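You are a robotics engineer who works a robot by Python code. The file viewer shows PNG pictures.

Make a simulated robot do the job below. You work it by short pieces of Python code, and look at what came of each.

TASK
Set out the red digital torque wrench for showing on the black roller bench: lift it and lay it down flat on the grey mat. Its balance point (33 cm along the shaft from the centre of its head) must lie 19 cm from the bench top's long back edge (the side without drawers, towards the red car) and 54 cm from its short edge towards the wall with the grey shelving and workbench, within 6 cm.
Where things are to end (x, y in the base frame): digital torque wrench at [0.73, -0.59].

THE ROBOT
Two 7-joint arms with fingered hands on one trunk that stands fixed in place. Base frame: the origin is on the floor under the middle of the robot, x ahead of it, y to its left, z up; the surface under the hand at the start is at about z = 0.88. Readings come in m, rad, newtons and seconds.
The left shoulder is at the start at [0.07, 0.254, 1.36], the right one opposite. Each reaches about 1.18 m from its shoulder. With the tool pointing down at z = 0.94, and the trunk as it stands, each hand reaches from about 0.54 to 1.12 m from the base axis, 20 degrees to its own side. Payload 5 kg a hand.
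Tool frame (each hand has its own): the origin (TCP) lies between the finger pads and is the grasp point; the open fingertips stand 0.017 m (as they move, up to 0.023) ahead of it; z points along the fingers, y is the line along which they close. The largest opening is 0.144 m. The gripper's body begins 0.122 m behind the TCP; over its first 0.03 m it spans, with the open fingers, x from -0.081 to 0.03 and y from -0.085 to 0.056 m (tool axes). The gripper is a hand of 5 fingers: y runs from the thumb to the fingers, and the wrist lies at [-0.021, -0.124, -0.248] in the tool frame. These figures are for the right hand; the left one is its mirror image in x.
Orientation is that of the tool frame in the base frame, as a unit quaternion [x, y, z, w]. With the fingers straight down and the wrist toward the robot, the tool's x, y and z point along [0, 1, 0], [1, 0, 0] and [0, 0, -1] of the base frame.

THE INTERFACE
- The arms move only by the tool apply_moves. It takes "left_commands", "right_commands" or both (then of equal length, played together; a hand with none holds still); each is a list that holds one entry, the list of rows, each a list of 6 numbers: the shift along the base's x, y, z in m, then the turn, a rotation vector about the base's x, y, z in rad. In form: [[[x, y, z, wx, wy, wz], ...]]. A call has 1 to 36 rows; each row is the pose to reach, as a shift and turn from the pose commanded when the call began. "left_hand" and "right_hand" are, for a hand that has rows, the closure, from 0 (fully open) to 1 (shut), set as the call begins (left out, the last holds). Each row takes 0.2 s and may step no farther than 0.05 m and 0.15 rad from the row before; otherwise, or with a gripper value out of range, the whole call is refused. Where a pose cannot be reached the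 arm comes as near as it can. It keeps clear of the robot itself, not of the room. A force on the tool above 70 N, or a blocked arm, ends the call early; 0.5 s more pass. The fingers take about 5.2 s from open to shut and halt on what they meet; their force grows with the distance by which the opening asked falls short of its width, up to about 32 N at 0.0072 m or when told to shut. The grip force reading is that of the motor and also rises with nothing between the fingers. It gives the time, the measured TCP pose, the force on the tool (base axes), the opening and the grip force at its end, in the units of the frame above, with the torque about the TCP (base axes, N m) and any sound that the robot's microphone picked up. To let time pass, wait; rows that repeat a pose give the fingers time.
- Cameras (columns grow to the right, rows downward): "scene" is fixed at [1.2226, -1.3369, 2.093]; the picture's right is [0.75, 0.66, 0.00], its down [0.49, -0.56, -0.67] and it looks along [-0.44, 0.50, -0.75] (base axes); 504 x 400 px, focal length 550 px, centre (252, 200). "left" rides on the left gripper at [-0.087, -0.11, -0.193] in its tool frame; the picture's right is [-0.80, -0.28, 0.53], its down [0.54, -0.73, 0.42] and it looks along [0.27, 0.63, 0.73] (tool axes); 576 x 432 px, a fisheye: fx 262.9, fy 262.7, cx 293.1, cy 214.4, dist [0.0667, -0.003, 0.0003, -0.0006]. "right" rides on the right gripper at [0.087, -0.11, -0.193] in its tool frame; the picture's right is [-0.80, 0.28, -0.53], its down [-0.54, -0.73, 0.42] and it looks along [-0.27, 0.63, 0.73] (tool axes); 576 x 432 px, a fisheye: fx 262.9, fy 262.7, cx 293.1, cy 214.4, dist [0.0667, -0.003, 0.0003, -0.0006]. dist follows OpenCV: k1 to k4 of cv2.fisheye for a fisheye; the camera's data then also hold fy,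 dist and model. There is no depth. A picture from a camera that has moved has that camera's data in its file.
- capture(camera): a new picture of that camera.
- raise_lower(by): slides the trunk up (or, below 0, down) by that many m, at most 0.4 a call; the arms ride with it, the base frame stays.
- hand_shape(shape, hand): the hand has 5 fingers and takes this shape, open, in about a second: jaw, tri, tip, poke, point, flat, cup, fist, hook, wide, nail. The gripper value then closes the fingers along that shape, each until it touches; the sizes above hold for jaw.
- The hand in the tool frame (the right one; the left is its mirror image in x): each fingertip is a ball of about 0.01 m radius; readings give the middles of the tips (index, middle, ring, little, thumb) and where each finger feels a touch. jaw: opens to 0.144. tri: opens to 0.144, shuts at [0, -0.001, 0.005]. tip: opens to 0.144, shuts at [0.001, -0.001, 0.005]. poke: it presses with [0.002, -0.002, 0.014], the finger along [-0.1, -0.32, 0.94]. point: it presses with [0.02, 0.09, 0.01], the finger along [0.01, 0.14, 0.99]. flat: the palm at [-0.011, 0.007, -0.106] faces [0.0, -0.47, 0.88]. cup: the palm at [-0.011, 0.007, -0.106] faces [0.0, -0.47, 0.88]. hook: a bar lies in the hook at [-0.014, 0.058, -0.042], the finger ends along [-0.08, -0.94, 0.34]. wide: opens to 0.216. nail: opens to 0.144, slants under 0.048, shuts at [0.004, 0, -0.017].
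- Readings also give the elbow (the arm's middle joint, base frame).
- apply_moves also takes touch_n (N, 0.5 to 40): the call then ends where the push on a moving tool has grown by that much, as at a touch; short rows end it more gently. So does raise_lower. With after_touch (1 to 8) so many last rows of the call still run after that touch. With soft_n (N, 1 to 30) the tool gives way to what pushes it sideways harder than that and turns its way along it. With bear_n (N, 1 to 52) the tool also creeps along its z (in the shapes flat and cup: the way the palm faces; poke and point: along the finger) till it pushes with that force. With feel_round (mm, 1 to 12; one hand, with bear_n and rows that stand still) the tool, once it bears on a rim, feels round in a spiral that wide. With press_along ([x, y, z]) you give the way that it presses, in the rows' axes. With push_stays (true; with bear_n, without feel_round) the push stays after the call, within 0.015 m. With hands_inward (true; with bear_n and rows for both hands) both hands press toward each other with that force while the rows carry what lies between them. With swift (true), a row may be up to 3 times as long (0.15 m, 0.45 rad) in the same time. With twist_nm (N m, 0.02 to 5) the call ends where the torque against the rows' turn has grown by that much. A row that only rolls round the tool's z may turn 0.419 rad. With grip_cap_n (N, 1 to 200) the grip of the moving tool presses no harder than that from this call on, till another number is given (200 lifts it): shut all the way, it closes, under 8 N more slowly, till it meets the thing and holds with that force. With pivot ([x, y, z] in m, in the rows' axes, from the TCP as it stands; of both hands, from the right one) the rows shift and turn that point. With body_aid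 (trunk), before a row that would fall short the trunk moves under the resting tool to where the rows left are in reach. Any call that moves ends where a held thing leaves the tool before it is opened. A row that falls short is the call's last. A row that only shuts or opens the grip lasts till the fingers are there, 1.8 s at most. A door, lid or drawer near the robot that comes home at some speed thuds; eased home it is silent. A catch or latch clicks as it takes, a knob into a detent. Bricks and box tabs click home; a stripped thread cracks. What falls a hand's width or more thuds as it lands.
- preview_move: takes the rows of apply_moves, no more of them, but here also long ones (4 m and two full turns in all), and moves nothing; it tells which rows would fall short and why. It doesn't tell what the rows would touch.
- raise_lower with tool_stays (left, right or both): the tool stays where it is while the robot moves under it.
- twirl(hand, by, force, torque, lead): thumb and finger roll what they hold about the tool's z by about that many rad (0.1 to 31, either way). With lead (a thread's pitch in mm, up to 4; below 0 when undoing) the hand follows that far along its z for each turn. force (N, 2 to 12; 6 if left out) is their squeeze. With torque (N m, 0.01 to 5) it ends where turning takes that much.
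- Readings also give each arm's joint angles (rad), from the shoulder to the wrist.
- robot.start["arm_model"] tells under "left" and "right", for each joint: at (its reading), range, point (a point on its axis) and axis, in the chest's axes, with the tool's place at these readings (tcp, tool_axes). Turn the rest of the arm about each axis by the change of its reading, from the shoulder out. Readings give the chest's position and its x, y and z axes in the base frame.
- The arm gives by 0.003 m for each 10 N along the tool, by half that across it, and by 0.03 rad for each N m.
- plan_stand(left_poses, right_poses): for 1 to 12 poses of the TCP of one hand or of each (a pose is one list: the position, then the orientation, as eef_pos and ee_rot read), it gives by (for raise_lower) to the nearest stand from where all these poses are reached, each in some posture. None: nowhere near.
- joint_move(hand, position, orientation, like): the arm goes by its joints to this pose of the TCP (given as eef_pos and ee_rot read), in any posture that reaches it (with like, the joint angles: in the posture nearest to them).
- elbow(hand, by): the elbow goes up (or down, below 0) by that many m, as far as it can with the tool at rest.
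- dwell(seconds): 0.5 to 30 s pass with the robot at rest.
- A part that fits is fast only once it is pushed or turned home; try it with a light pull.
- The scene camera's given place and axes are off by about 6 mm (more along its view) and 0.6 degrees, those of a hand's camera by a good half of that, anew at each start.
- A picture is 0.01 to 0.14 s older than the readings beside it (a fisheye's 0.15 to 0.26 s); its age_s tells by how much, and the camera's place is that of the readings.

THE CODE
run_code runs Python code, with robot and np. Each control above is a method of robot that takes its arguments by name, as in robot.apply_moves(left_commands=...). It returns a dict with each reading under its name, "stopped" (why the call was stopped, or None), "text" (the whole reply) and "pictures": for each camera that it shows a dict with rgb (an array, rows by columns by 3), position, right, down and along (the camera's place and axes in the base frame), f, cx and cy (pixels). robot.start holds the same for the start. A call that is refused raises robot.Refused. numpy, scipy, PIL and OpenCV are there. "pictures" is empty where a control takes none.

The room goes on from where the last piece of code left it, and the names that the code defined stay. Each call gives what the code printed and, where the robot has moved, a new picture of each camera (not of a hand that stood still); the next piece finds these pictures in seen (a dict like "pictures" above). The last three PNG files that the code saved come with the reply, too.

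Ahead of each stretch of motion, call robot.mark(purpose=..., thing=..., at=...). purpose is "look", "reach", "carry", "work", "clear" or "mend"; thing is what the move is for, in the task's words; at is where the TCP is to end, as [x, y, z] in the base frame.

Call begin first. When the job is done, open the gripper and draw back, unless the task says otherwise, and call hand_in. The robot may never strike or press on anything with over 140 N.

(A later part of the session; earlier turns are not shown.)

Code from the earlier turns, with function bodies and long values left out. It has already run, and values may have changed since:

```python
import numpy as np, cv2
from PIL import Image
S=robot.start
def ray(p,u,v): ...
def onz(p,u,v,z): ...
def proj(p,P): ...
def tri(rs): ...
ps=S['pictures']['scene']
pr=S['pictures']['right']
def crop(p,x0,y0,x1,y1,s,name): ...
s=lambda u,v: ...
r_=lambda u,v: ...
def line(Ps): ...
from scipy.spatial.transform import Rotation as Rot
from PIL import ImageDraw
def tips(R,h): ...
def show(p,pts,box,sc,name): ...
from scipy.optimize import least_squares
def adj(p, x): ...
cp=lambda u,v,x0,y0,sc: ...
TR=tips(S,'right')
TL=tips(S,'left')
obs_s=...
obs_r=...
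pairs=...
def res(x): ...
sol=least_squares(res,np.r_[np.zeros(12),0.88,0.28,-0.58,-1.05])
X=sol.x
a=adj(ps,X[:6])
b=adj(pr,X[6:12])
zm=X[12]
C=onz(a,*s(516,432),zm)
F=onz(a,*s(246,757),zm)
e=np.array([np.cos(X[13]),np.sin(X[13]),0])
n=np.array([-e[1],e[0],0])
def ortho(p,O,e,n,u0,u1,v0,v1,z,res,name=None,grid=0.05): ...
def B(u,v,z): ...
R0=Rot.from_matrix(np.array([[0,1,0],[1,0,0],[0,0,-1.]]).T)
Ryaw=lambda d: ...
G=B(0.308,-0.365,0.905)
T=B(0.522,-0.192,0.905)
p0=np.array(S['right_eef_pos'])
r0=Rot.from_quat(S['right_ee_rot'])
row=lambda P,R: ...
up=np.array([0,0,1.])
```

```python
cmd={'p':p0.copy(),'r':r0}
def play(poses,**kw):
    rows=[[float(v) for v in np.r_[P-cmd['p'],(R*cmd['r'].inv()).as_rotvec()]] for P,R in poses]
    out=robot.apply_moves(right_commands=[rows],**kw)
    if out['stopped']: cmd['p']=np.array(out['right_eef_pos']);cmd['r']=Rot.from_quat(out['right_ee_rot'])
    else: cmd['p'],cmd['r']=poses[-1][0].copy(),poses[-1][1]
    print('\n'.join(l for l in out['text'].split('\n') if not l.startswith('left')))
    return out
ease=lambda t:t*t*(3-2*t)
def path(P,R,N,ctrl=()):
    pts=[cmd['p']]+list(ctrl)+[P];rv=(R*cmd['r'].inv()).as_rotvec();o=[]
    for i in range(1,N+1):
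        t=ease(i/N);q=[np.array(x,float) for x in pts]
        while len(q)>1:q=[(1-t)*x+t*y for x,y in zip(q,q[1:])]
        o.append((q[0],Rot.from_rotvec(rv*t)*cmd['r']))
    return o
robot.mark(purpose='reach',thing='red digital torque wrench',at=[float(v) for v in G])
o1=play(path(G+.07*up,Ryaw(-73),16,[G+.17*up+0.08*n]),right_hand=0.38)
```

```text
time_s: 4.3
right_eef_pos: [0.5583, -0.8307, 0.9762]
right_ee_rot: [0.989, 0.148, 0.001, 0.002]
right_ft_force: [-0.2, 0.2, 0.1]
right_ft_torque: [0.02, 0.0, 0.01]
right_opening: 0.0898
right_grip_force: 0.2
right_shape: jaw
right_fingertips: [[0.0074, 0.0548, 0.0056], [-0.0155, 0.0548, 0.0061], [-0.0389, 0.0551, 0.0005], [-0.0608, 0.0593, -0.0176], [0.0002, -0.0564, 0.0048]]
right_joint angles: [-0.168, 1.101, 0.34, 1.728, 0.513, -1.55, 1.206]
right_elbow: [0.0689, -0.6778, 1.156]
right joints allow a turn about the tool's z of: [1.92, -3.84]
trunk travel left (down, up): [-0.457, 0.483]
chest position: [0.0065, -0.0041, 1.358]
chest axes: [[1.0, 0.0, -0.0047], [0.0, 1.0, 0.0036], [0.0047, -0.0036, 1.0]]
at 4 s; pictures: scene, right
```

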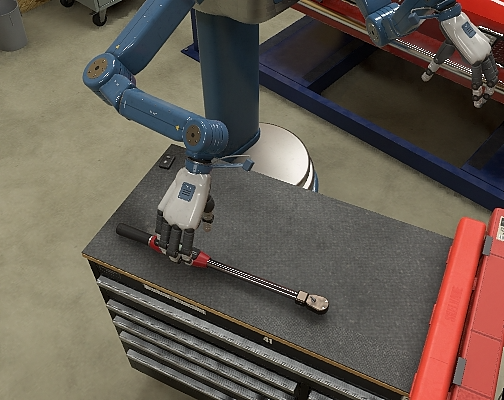

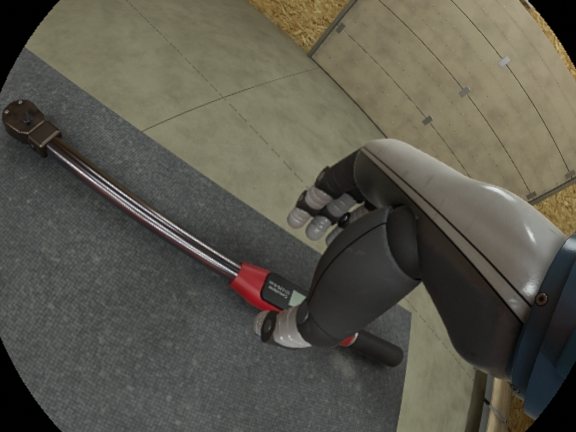

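```python
b1=adj(seen['right'],X[6:12]);a1=adj(seen['scene'],X[:6])
ortho(b1,C,e,n,-0.02,0.72,-0.49,-0.29,0.902,0.0005,'a.png',0.02)
show(b1,list(tips(o1,'right'))+[B(u,-0.365,0.9) for u in (0.05,0.155,0.308,0.333,0.45,0.58,0.645)],(0,80,440,400),3,'b.png')
show(a1,tips(o1,'right'),(135,190,235,280),10,'c.png')
for nm,u,v in [('head',cp(1015,482,220,255,10),(19,114)),('neck',cp(1035,525,105,210,10),(238,275)),('corner',s(246,757),(411,313))]:
    P,er=tri([ray(a,*u),ray(b1,*v)]);print(nm,P,(P-C)@e,(P-C)@n,er)
```

```text
head [ 0.8794 -0.7302  0.9156] 0.6429942741542611 -0.36113680116341434 [np.float64(0.0024471518264789632), np.float64(0.0024471518264787134)]
neck [ 0.581  -0.8214  0.9013] 0.330991036182398 -0.3635562803564924 [np.float64(0.0019161593782380467), np.float64(0.0019161593782380782)]
corner [ 0.2907 -1.0157  0.8783] -0.002615512616544389 -0.46701102405161266 [np.float64(0.0015047536819809883), np.float64(0.0015047536819808491)]
at 4 s; pictures: a.png, b.png, c.png
```

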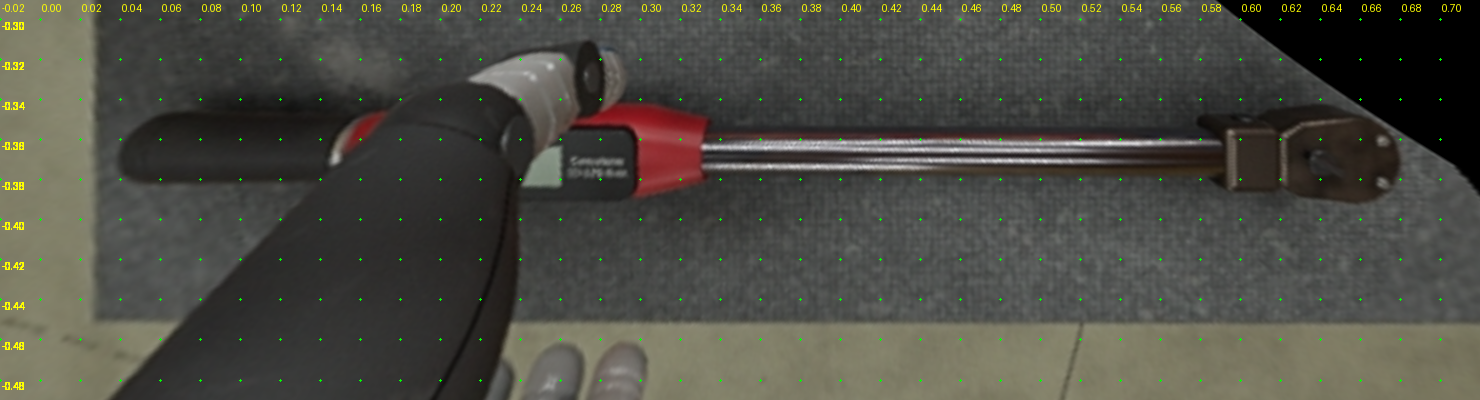

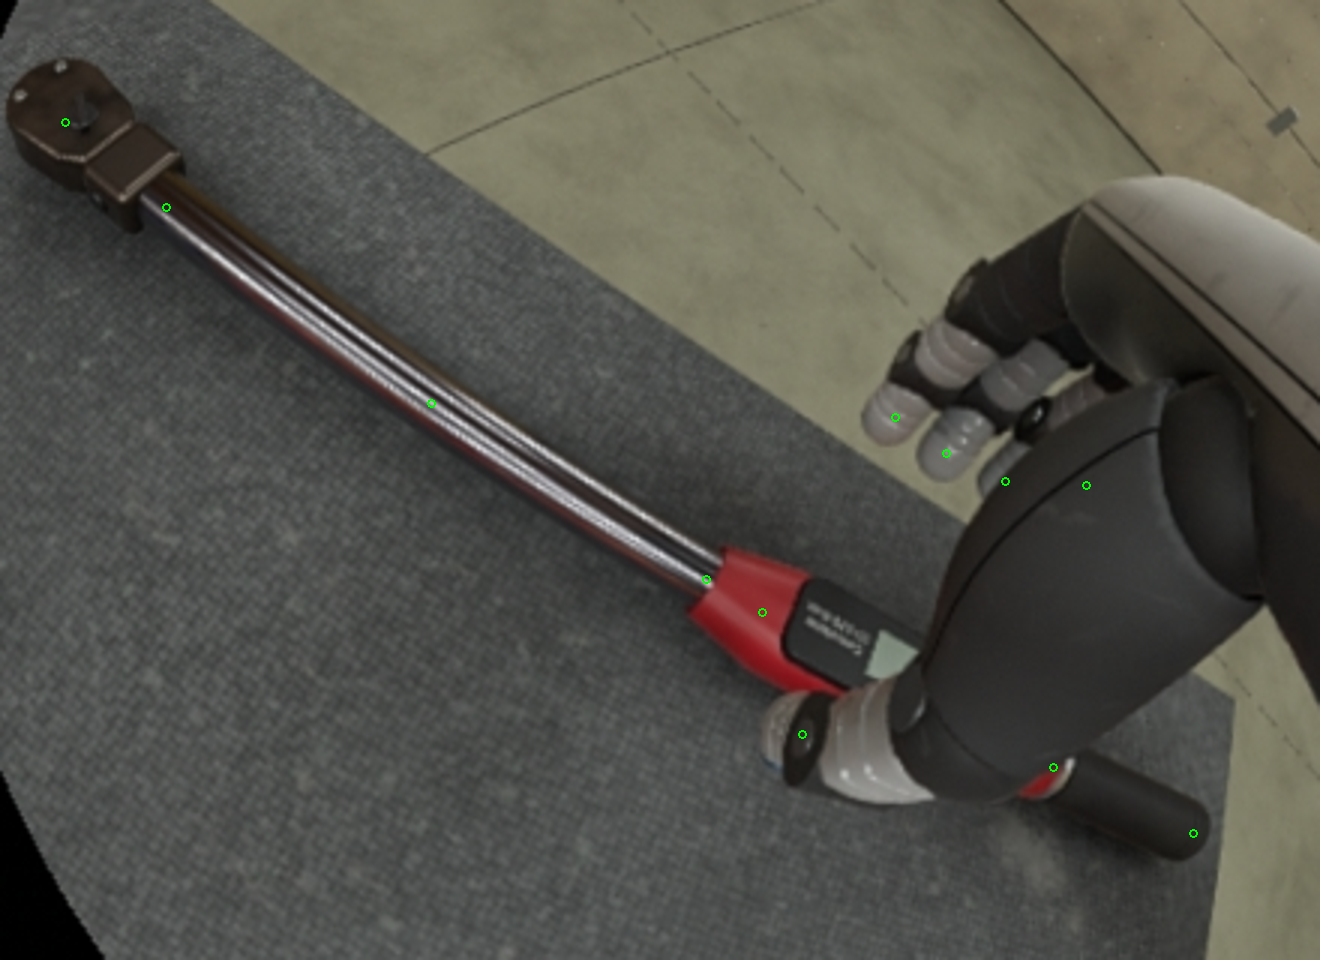

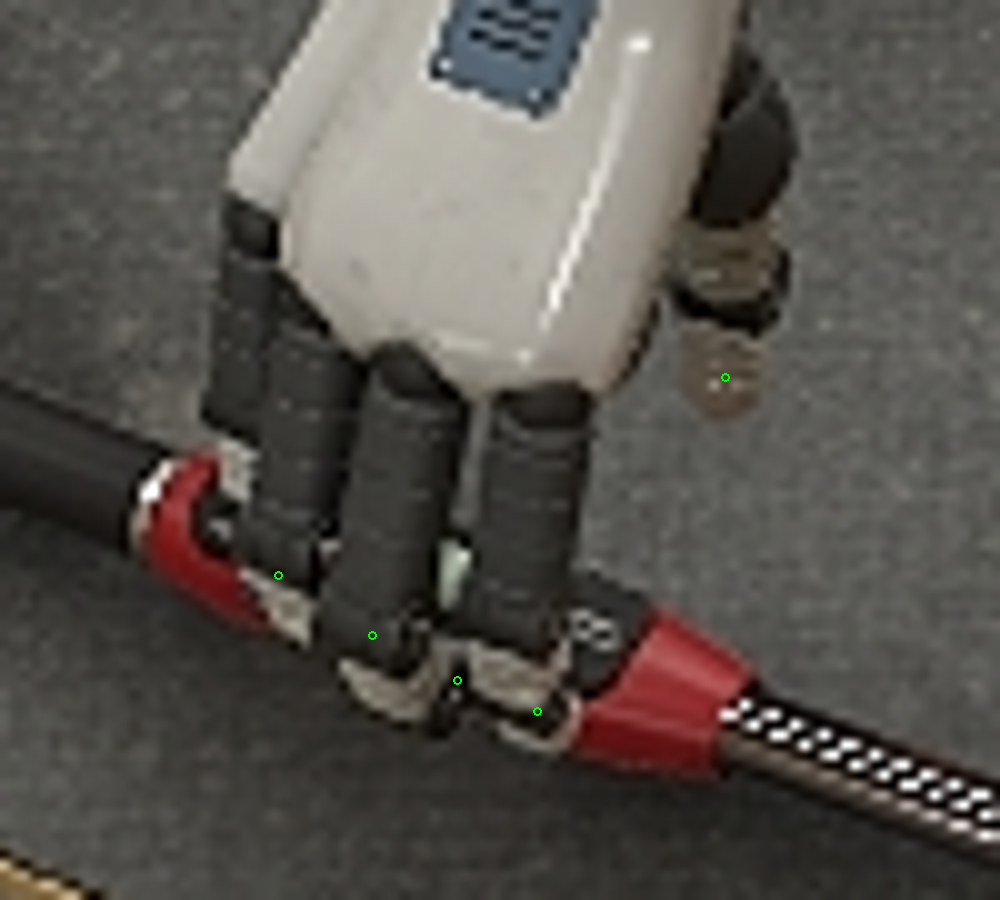

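```python
G=B(0.309,-0.3645,0.901)
o2=play(path(G,Ryaw(-73),7))
if not o2['stopped'] and np.linalg.norm(o2['right_ft_force'])<6:
    o3=play([(G,Ryaw(-73))]*2,right_hand=1.0)
```

```text
time_s: 6.2
right_eef_pos: [0.5584, -0.8287, 0.9018]
right_ee_rot: [0.989, 0.148, 0.0, 0.002]
right_ft_force: [-0.6, 0.0, -0.3]
right_ft_torque: [0.04, 0.02, 0.03]
right_opening: 0.0898
right_grip_force: 0.0
right_shape: jaw
right_fingertips: [[0.0074, 0.0548, 0.0056], [-0.0155, 0.0548, 0.0061], [-0.0389, 0.0551, 0.0005], [-0.0608, 0.0593, -0.0176], [0.0002, -0.0564, 0.0048]]
right_joint angles: [-0.166, 1.044, 0.253, 1.669, 0.445, -1.447, 1.239]
right_elbow: [0.0661, -0.6656, 1.1311]
right joints allow a turn about the tool's z of: [2.094, -3.665]
trunk travel left (down, up): [-0.457, 0.483]
chest position: [0.0065, -0.004, 1.3577]
chest axes: [[1.0, 0.0, -0.0047], [0.0, 1.0, 0.0035], [0.0047, -0.0035, 1.0]]
time_s: 9.3
right_eef_pos: [0.5589, -0.8287, 0.9015]
right_ee_rot: [0.988, 0.151, 0.001, 0.0]
right_ft_force: [1.2, -0.5, -0.3]
right_mean force: [0.29, -0.41, 0.24]
right_ft_torque: [0.02, -0.05, 0.21]
right_opening: 0.0296
right_grip_force: 32.0
right_shape: jaw
right_fingertips: [[0.0078, 0.0243, 0.0059], [-0.0165, 0.027, 0.005], [-0.0384, 0.0267, -0.0001], [-0.06, 0.0213, -0.0181], [0.0002, -0.0284, 0.0042]]
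right_touch: [[0.0074, 0.0167, 0.0049], [-0.0159, 0.0189, 0.0046], [-0.0389, 0.0191, 0.0], [-0.06, 0.0144, -0.0168], [-0.0003, -0.0208, 0.0025]]
right_joint angles: [-0.169, 1.044, 0.257, 1.67, 0.447, -1.442, 1.236]
right_elbow: [0.0641, -0.6645, 1.1278]
right joints allow a turn about the tool's z of: [2.094, -3.665]
trunk travel left (down, up): [-0.457, 0.483]
chest position: [0.0067, -0.0043, 1.3577]
chest axes: [[1.0, 0.0001, -0.0049], [-0.0001, 1.0, 0.0037], [0.0049, -0.0037, 1.0]]
at 9 s; pictures: scene, right
```

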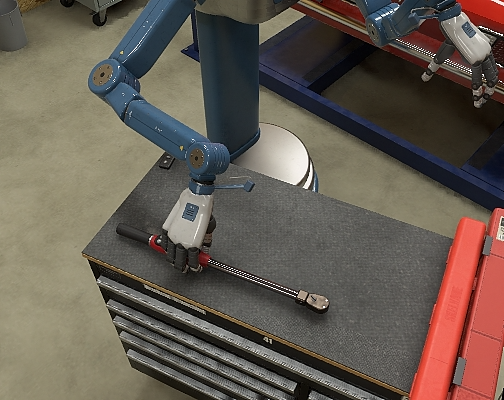

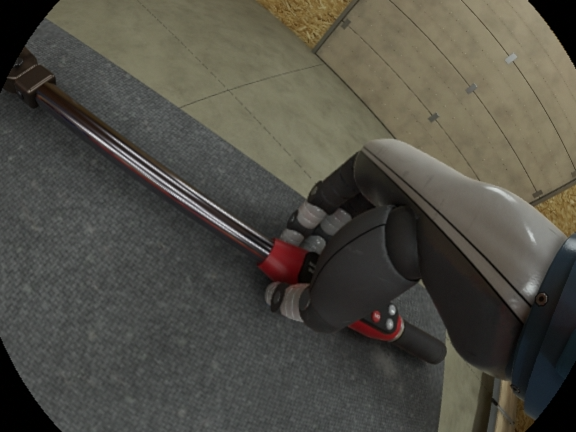

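```python
pre=seen['right']
T=B(0.522,-0.192,0.901)
robot.mark(purpose='carry',thing='red digital torque wrench',at=[float(v) for v in T])
o4=play(path(G+0.04*up,Ryaw(-73),6))
```

```text
time_s: 11.6
right_eef_pos: [0.5584, -0.8285, 0.943]
right_ee_rot: [0.989, 0.149, -0.004, 0.0]
right_ft_force: [0.2, 0.2, -14.8]
right_ft_torque: [-0.08, 0.23, -0.01]
right_opening: 0.0283
right_grip_force: 32.0
right_shape: jaw
right_fingertips: [[0.0078, 0.0243, 0.0059], [-0.0157, 0.0262, 0.0048], [-0.0379, 0.0261, 0.0002], [-0.0601, 0.0213, -0.0181], [0.0006, -0.029, 0.0039]]
right_touch: [[0.0067, 0.0172, 0.006], [-0.0155, 0.0184, 0.0055], [-0.038, 0.018, -0.0014], [-0.0607, 0.0147, -0.0142], [-0.0011, -0.0209, 0.0032]]
right_joint angles: [-0.162, 1.073, 0.298, 1.709, 0.478, -1.517, 1.218]
right_elbow: [0.0698, -0.6684, 1.143]
right joints allow a turn about the tool's z of: [1.92, -3.665]
trunk travel left (down, up): [-0.457, 0.483]
chest position: [0.0076, -0.0057, 1.3589]
chest axes: [[1.0, 0.0, -0.0057], [0.0, 1.0, 0.0049], [0.0057, -0.0049, 1.0]]
at 12 s; pictures: scene, right
```

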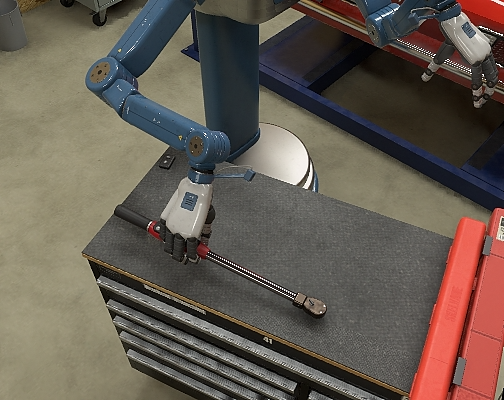

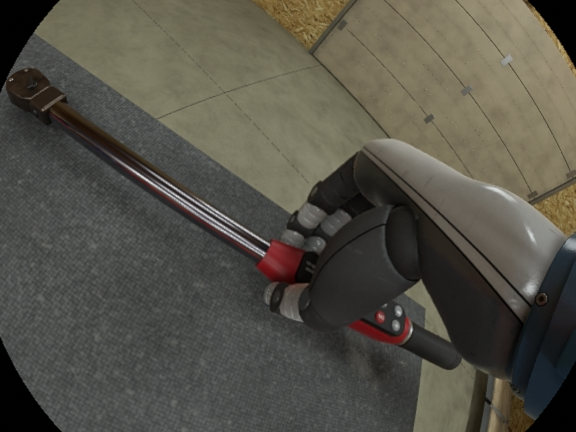

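```python
a2=adj(seen['scene'],X[:6]);b2=adj(seen['right'],X[6:12])
crop(a2,220,255,350,335,10,'a.png');crop(a2,105,190,235,280,10,'b.png')
Image.fromarray(b2['rgb']).resize((1728,1296),Image.BICUBIC).save('c.png')
for nm,u,v in [('head',(318.5,307),(26,83)),('end',(119,211),(453,359))]:
    P,er=tri([ray(a2,*u),ray(b2,*v)]);print(nm,P,(P-C)@e,(P-C)@n,er)
c=robot.capture(camera='right');print(c['text'])
```

```text
head [ 0.8817 -0.7441  0.9151] 0.6412521292396077 -0.3751753379285773 [np.float64(0.0032173428689368172), np.float64(0.0032173428689368376)]
end [ 0.3179 -0.8886  0.9648] 0.059696090637327844 -0.35293945971853496 [np.float64(0.004678269990508067), np.float64(0.004678269990507761)]
taken
at 12 s; pictures: a.png, b.png, c.png
```

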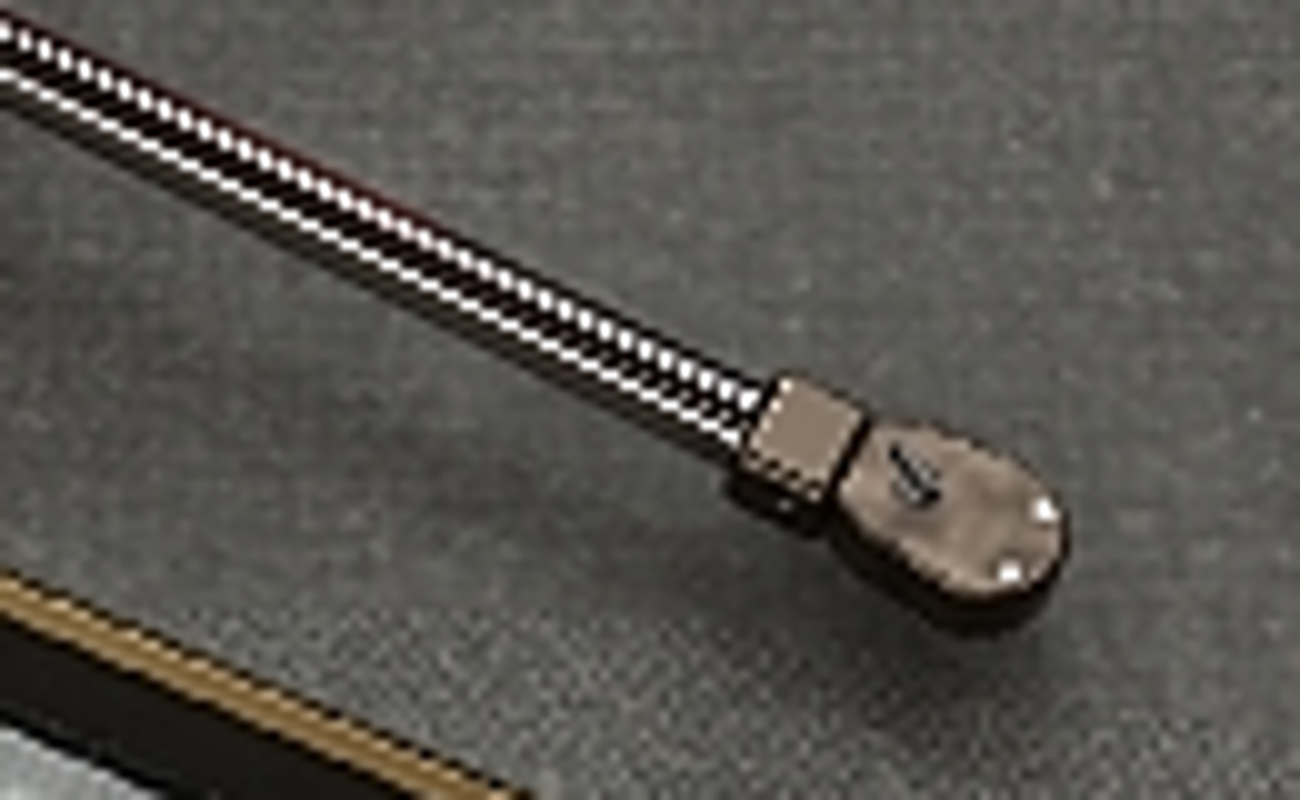

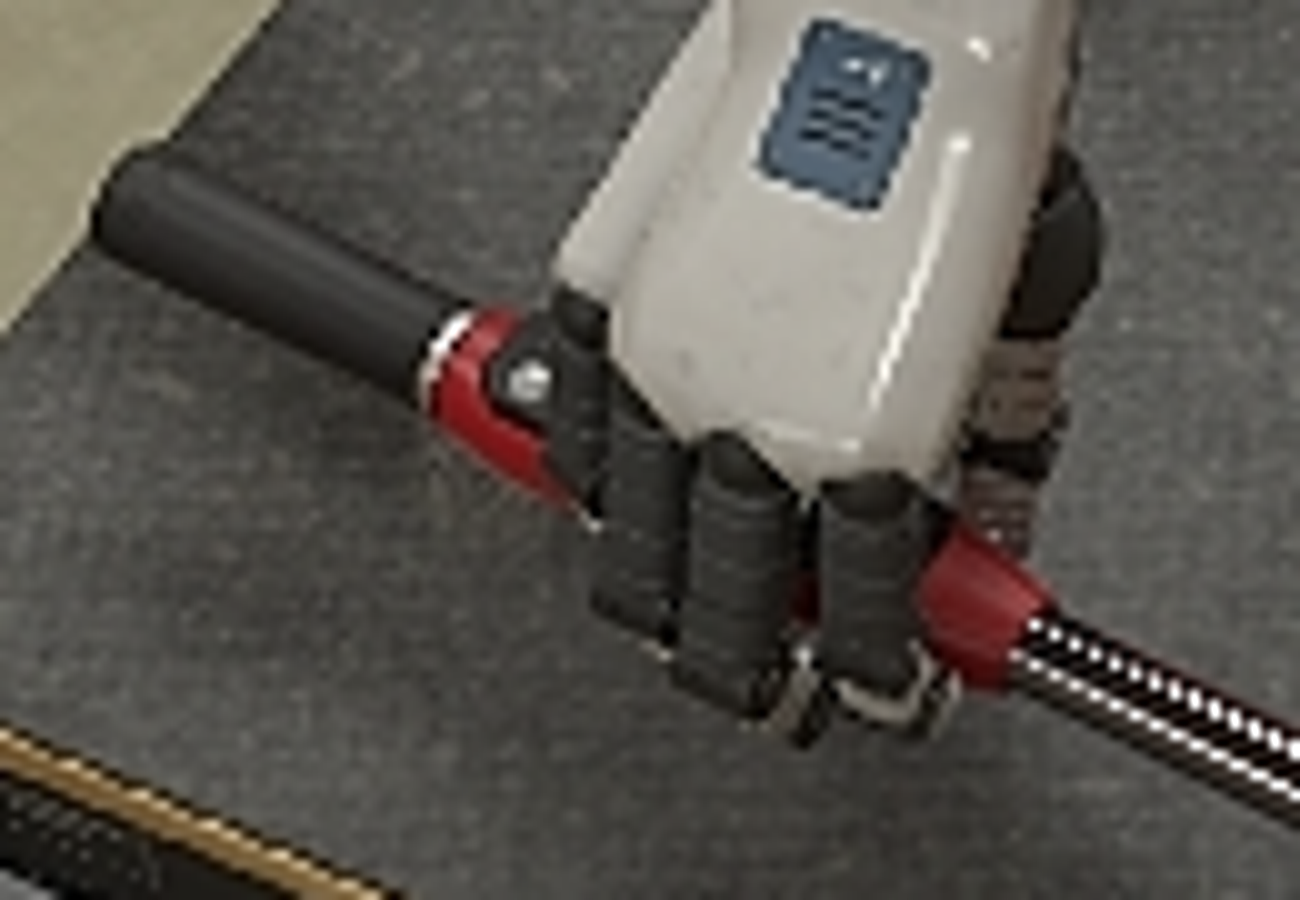

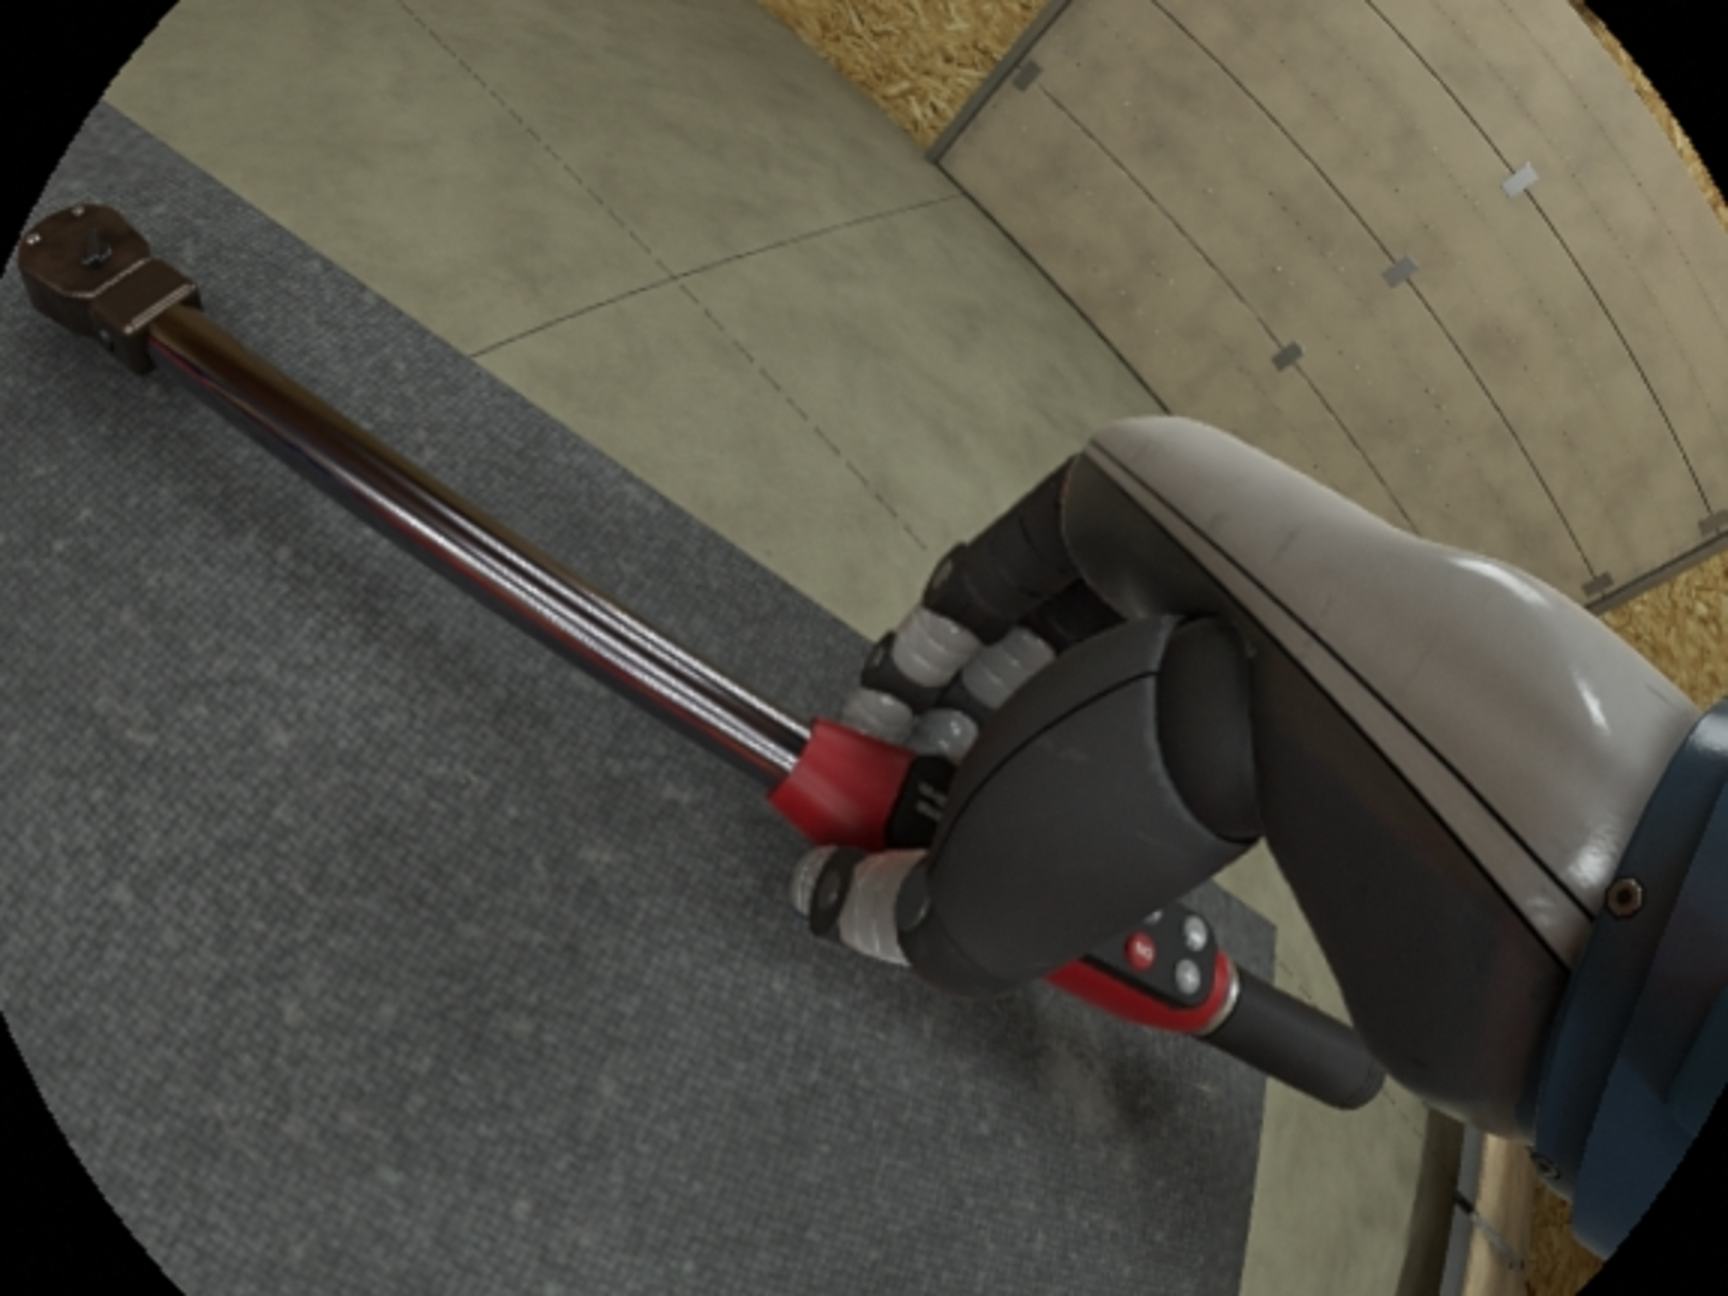

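```python
def uvz(P):return np.array([(P-C)@e,(P-C)@n,P[2]])
for nm,u,v in [('s1',(1062,462),(20,96)),('s2',(1035,527),(61,66))]:
    P,er=tri([ray(a,*cp(*u,220,255,10)),ray(b1,*cp(*v,0,80,3))]);print('before',nm,uvz(P),er[0])
for nm,u,v in [('s1',(1045,509),(34,239)),('s2',(1010,572),(78,211))]:
    P,er=tri([ray(a2,*cp(*u,220,255,10)),ray(b2,*cp(*v,0,0,3))]);print('after',nm,uvz(P),er[0])
for nm,u,v in [('btn',(530,380),(1194,932)),('neck',(1025,645),(793,760))]:
    P,er=tri([ray(a2,*cp(*u,105,190,10)),ray(b2,*cp(*v,0,0,3))]);print('after',nm,uvz(P),er[0])
print('btn before',uvz(np.array([0.4482,-0.8714,0.9213])),'tcp',uvz(np.array(o3['right_eef_pos'])),uvz(np.array(o4['right_eef_pos'])))
print(c.keys())
now=c['pictures']['right']
ims=[Image.fromarray(p['rgb']).crop((230,190,350,330)).resize((600,700),Image.BICUBIC) for p in (pre,b2,now)]
W=Image.new('RGB',(1800,700));[W.paste(i,(600*k,0)) for k,i in enumerate(ims)];W.save('a.png')
ims=[Image.fromarray(np.clip(p['rgb']*1.8,0,255).astype('u1')).crop((0,40,120,180)).resize((600,700),Image.BICUBIC) for p in (b1,b2,now)]
W=Image.new('RGB',(1800,700));[W.paste(i,(600*k,0)) for k,i in enumerate(ims)];W.save('b.png')
```

```text
before s1 [ 0.6528 -0.3523  0.92  ] 0.0009025341518018612
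before s2 [ 0.6532 -0.3721  0.9202] 0.0010929185165457415
after s1 [ 0.6534 -0.366   0.9191] 0.0012298989738477775
after s2 [ 0.6524 -0.3856  0.9201] 0.0006203833956640548
after btn [ 0.1915 -0.366   0.9727] 0.00013783560963942192
after neck [ 0.333  -0.3639  0.9379] 0.0002493750160753213
btn before [ 0.1895 -0.3736  0.9213] tcp [ 0.3077 -0.3642  0.9015] [ 0.3073 -0.3639  0.943 ]
dict_keys(['stopped', 'text', 'taken', 'pictures'])
at 12 s; pictures: a.png, b.png
```

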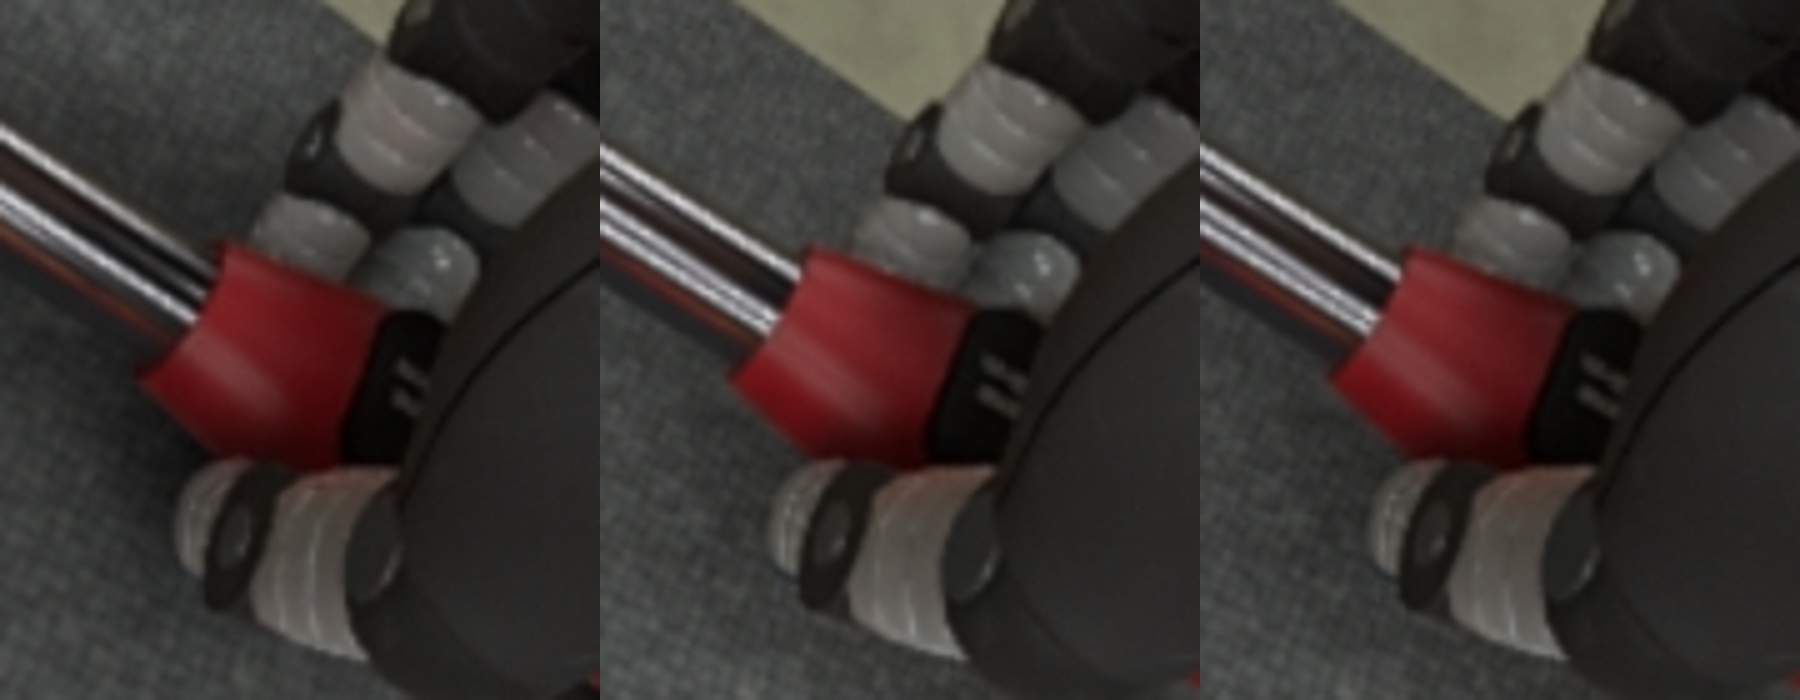

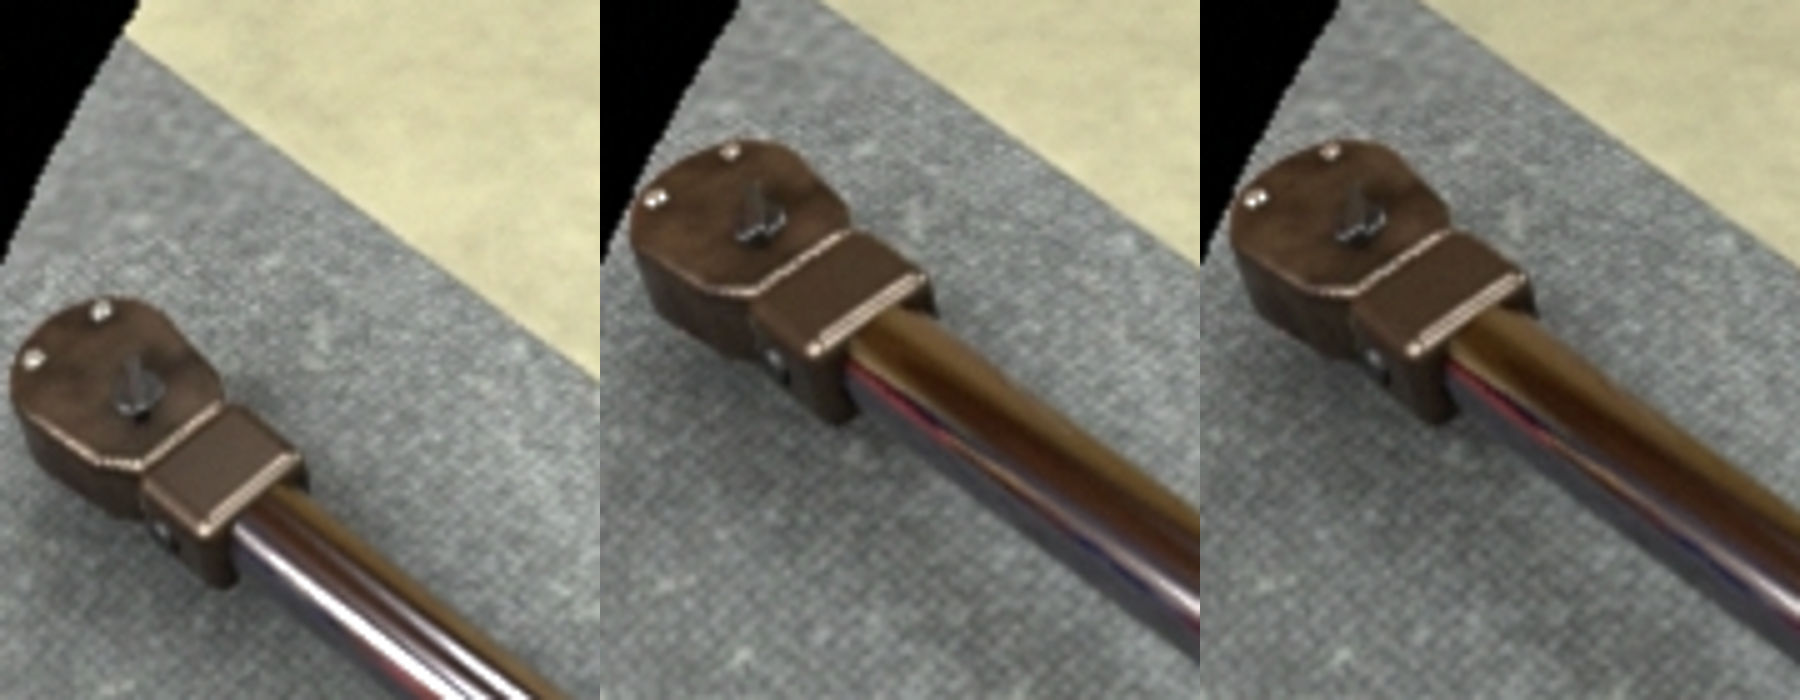

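```python
Rp=lambda deg:Rot.from_rotvec(-n*np.radians(deg))
o5=play(path(G+0.05*up,Rp(5)*Ryaw(-73),6))
```

```text
time_s: 13.1
right_eef_pos: [0.5587, -0.8271, 0.9529]
right_ee_rot: [0.988, 0.148, 0.042, -0.006]
right_ft_force: [-0.4, 0.5, -14.5]
right_ft_torque: [-0.05, 0.23, 0.03]
right_opening: 0.0283
right_grip_force: 31.7
right_shape: jaw
right_fingertips: [[0.0078, 0.0243, 0.0059], [-0.0156, 0.0262, 0.0054], [-0.0401, 0.0249, -0.0003], [-0.0616, 0.0227, -0.0166], [0.0006, -0.029, 0.0039]]
right_touch: [[0.007, 0.0169, 0.0057], [-0.0143, 0.0177, 0.0051], [-0.039, 0.0183, -0.0004], [-0.0612, 0.0156, -0.0141], [-0.0007, -0.0212, 0.003]]
right_joint angles: [-0.23, 1.04, 0.403, 1.745, 0.494, -1.464, 1.225]
right_elbow: [0.0491, -0.6668, 1.1317]
right joints allow a turn about the tool's z of: [1.92, -3.84]
trunk travel left (down, up): [-0.457, 0.483]
chest position: [0.0074, -0.0057, 1.3587]
chest axes: [[1.0, 0.0, -0.0055], [0.0, 1.0, 0.0049], [0.0055, -0.0049, 1.0]]
at 13 s; pictures: scene, right
```

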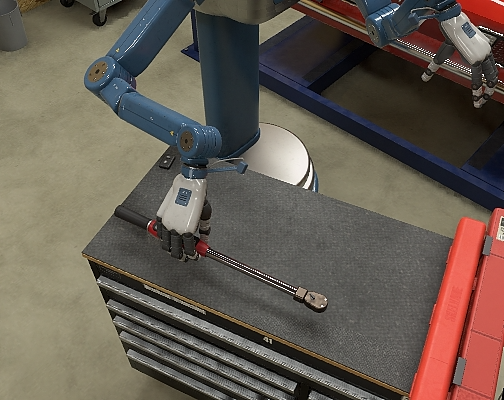

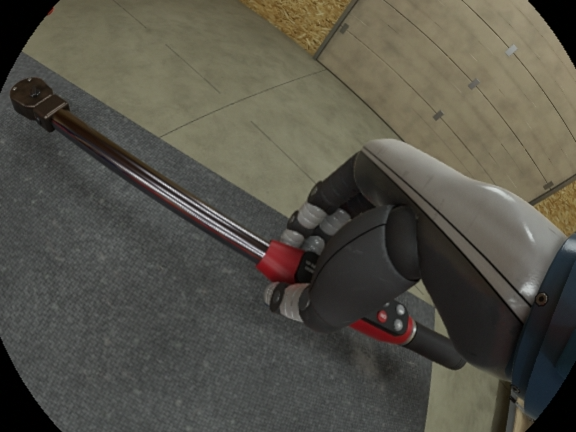

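```python
a3=adj(seen['scene'],X[:6]);b3=adj(seen['right'],X[6:12])
crop(a3,220,255,350,335,10,'a.png')
now=robot.capture(camera='right')['pictures']['right']
ims=[Image.fromarray(np.clip(p['rgb']*1.8,0,255).astype('u1')).crop((0,40,120,180)).resize((600,700),Image.BICUBIC) for p in (b2,o5['pictures']['right'] if 'right' in o5['pictures'] else b3,now)]
W=Image.new('RGB',(1800,700));[W.paste(i,(600*k,0)) for k,i in enumerate(ims)];W.save('b.png')
ims=[Image.fromarray(p['rgb']).crop((230,190,350,330)).resize((600,700),Image.BICUBIC) for p in (pre,b2,now)]
W=Image.new('RGB',(1800,700));[W.paste(i,(600*k,0)) for k,i in enumerate(ims)];W.save('c.png')
```

```text
at 13 s; pictures: a.png, b.png, c.png
```

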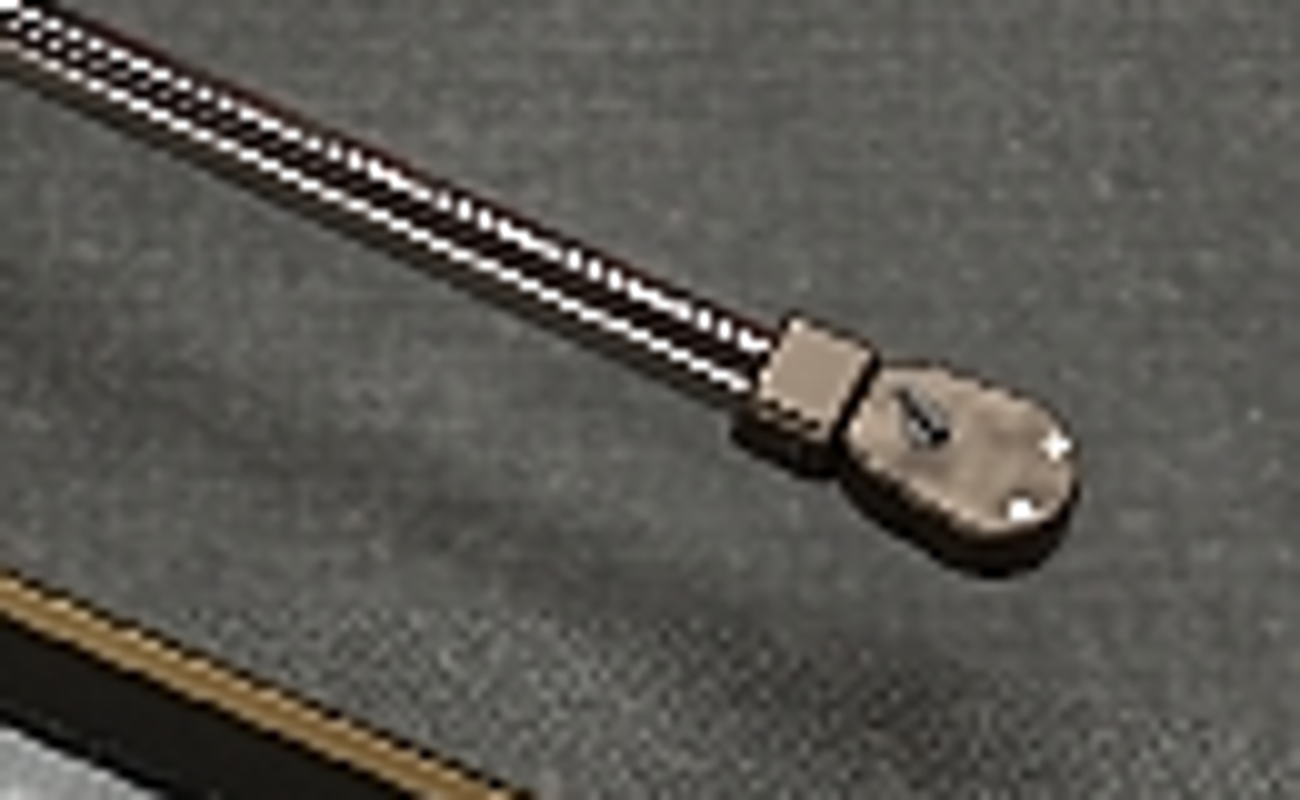

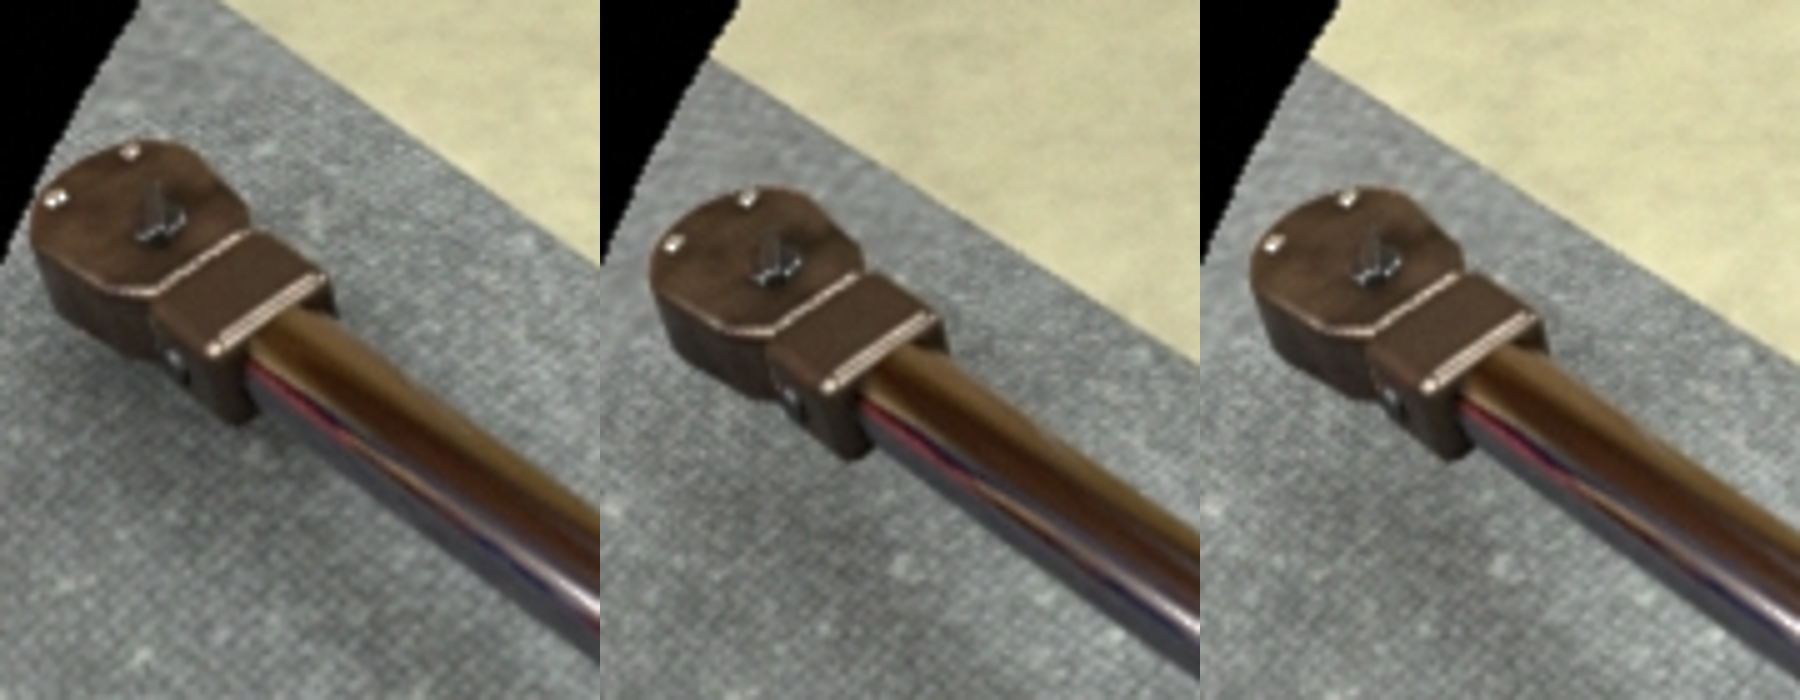

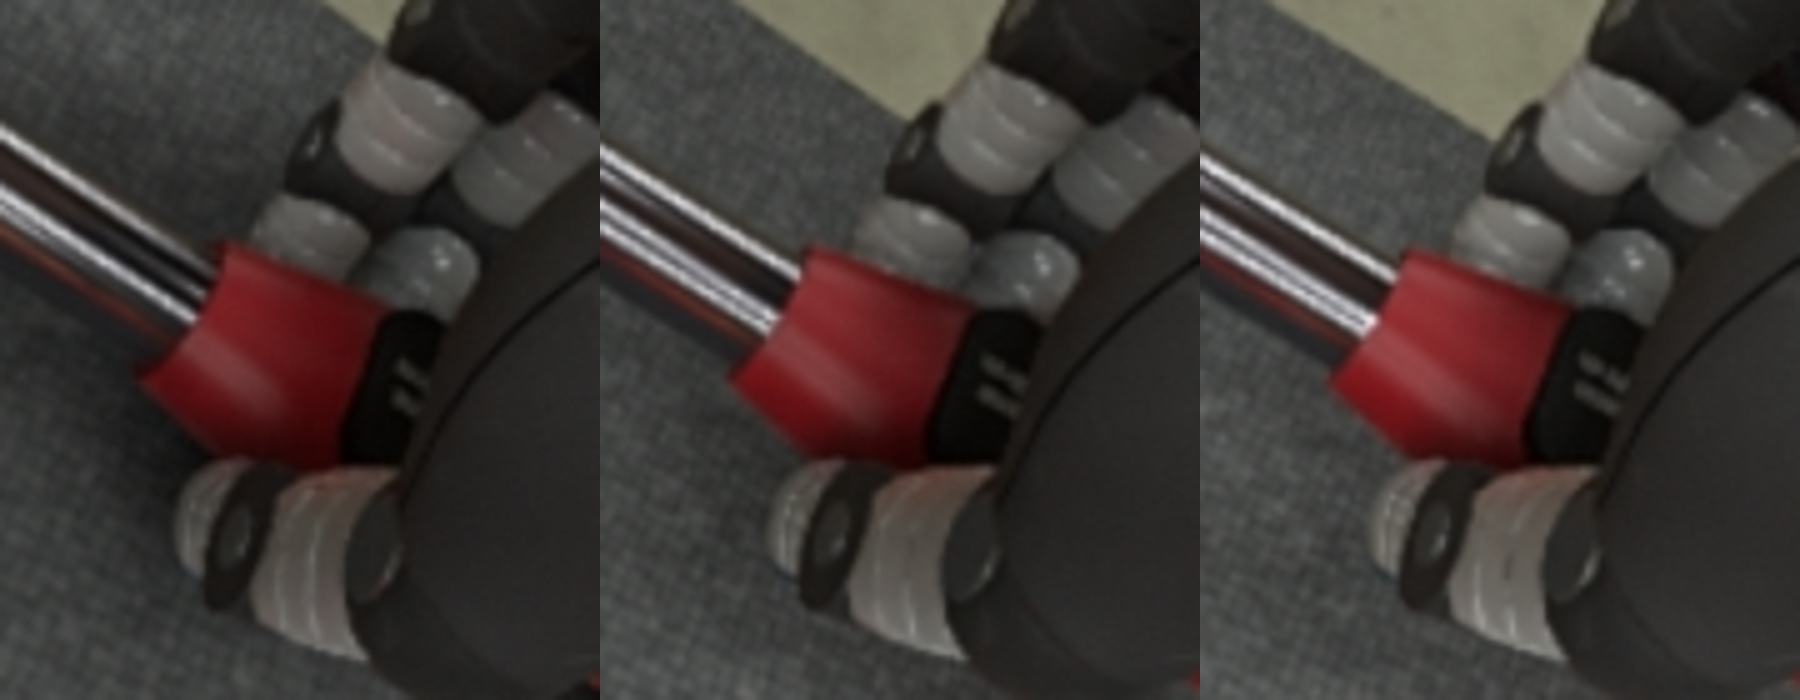

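```python
sc=[]
for nm,u,v in [('s1',(1056,444),(73,243)),('s2',(1020,510),(147,198))]:
    P,er=tri([ray(a3,*cp(*u,220,255,10)),ray(b3,*cp(*v,0,40,5))]);print(nm,uvz(P),er[0]);sc.append(P)
tcp=np.array(o5['right_eef_pos']);print(uvz(tcp))
d=uvz(np.mean(sc,0))-uvz(tcp)
print('pitch vs rest',np.degrees(np.arctan2(d[2]+0.003-(0.920-0.9015),d[0])),'yaw',np.degrees(np.arctan2(d[1],d[0])))
```

```text
s1 [ 0.6529 -0.3663  0.9488] 0.0018699540652277078
s2 [ 0.6518 -0.3863  0.949 ] 0.001519650184737353
[ 0.308  -0.3626  0.9529]
pitch vs rest -3.2419497421897923 yaw -2.280696656238078
at 13 s; pictures: none, as the robot has not moved
```

```python
T=B(0.520,-0.193,0.901)
RT=Rot.from_euler('z',20,degrees=True)*Rp(8.5)*Ryaw(-73)
robot.mark(purpose='carry',thing='red digital torque wrench',at=[float(v) for v in T])
o6=play(path(T+0.03*up,RT,20,[G+0.085*up+0.15*(T-G),T+0.095*up]))
b4=adj(seen['right'],X[6:12]);a4=adj(robot.capture(camera='scene')['pictures']['scene'],X[:6])
ortho(a4,C,e,n,-0.05,1.1,-0.55,0.1,0.93,0.0008,'a.png')
```

```text
time_s: 17.5
right_eef_pos: [0.7131, -0.6026, 0.9327]
right_ee_rot: [0.945, 0.319, 0.072, -0.023]
right_ft_force: [-0.7, -0.5, -13.5]
right_ft_torque: [-0.19, 0.18, -0.01]
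right_opening: 0.0282
right_grip_force: 31.6
right_shape: jaw
right_fingertips: [[0.0078, 0.0243, 0.0059], [-0.0156, 0.0262, 0.0054], [-0.0387, 0.0264, 0.0001], [-0.0616, 0.0227, -0.0166], [-0.0003, -0.0292, 0.0037]]
right_touch: [[0.0069, 0.0167, 0.005], [-0.0152, 0.0192, 0.0049], [-0.0392, 0.0177, -0.0011], [-0.0621, 0.016, -0.0136], [-0.0016, -0.021, 0.003]]
right_joint angles: [0.227, 0.92, -0.131, 1.813, 0.415, -1.449, 1.211]
right_elbow: [0.166, -0.6198, 1.0897]
right joints allow a turn about the tool's z of: [0.873, -3.84]
trunk travel left (down, up): [-0.457, 0.483]
chest position: [0.008, -0.0048, 1.3595]
chest axes: [[1.0, 0.0001, -0.0064], [0.0, 1.0, 0.0039], [0.0064, -0.0039, 1.0]]
at 17 s; pictures: scene, right, a.png
```

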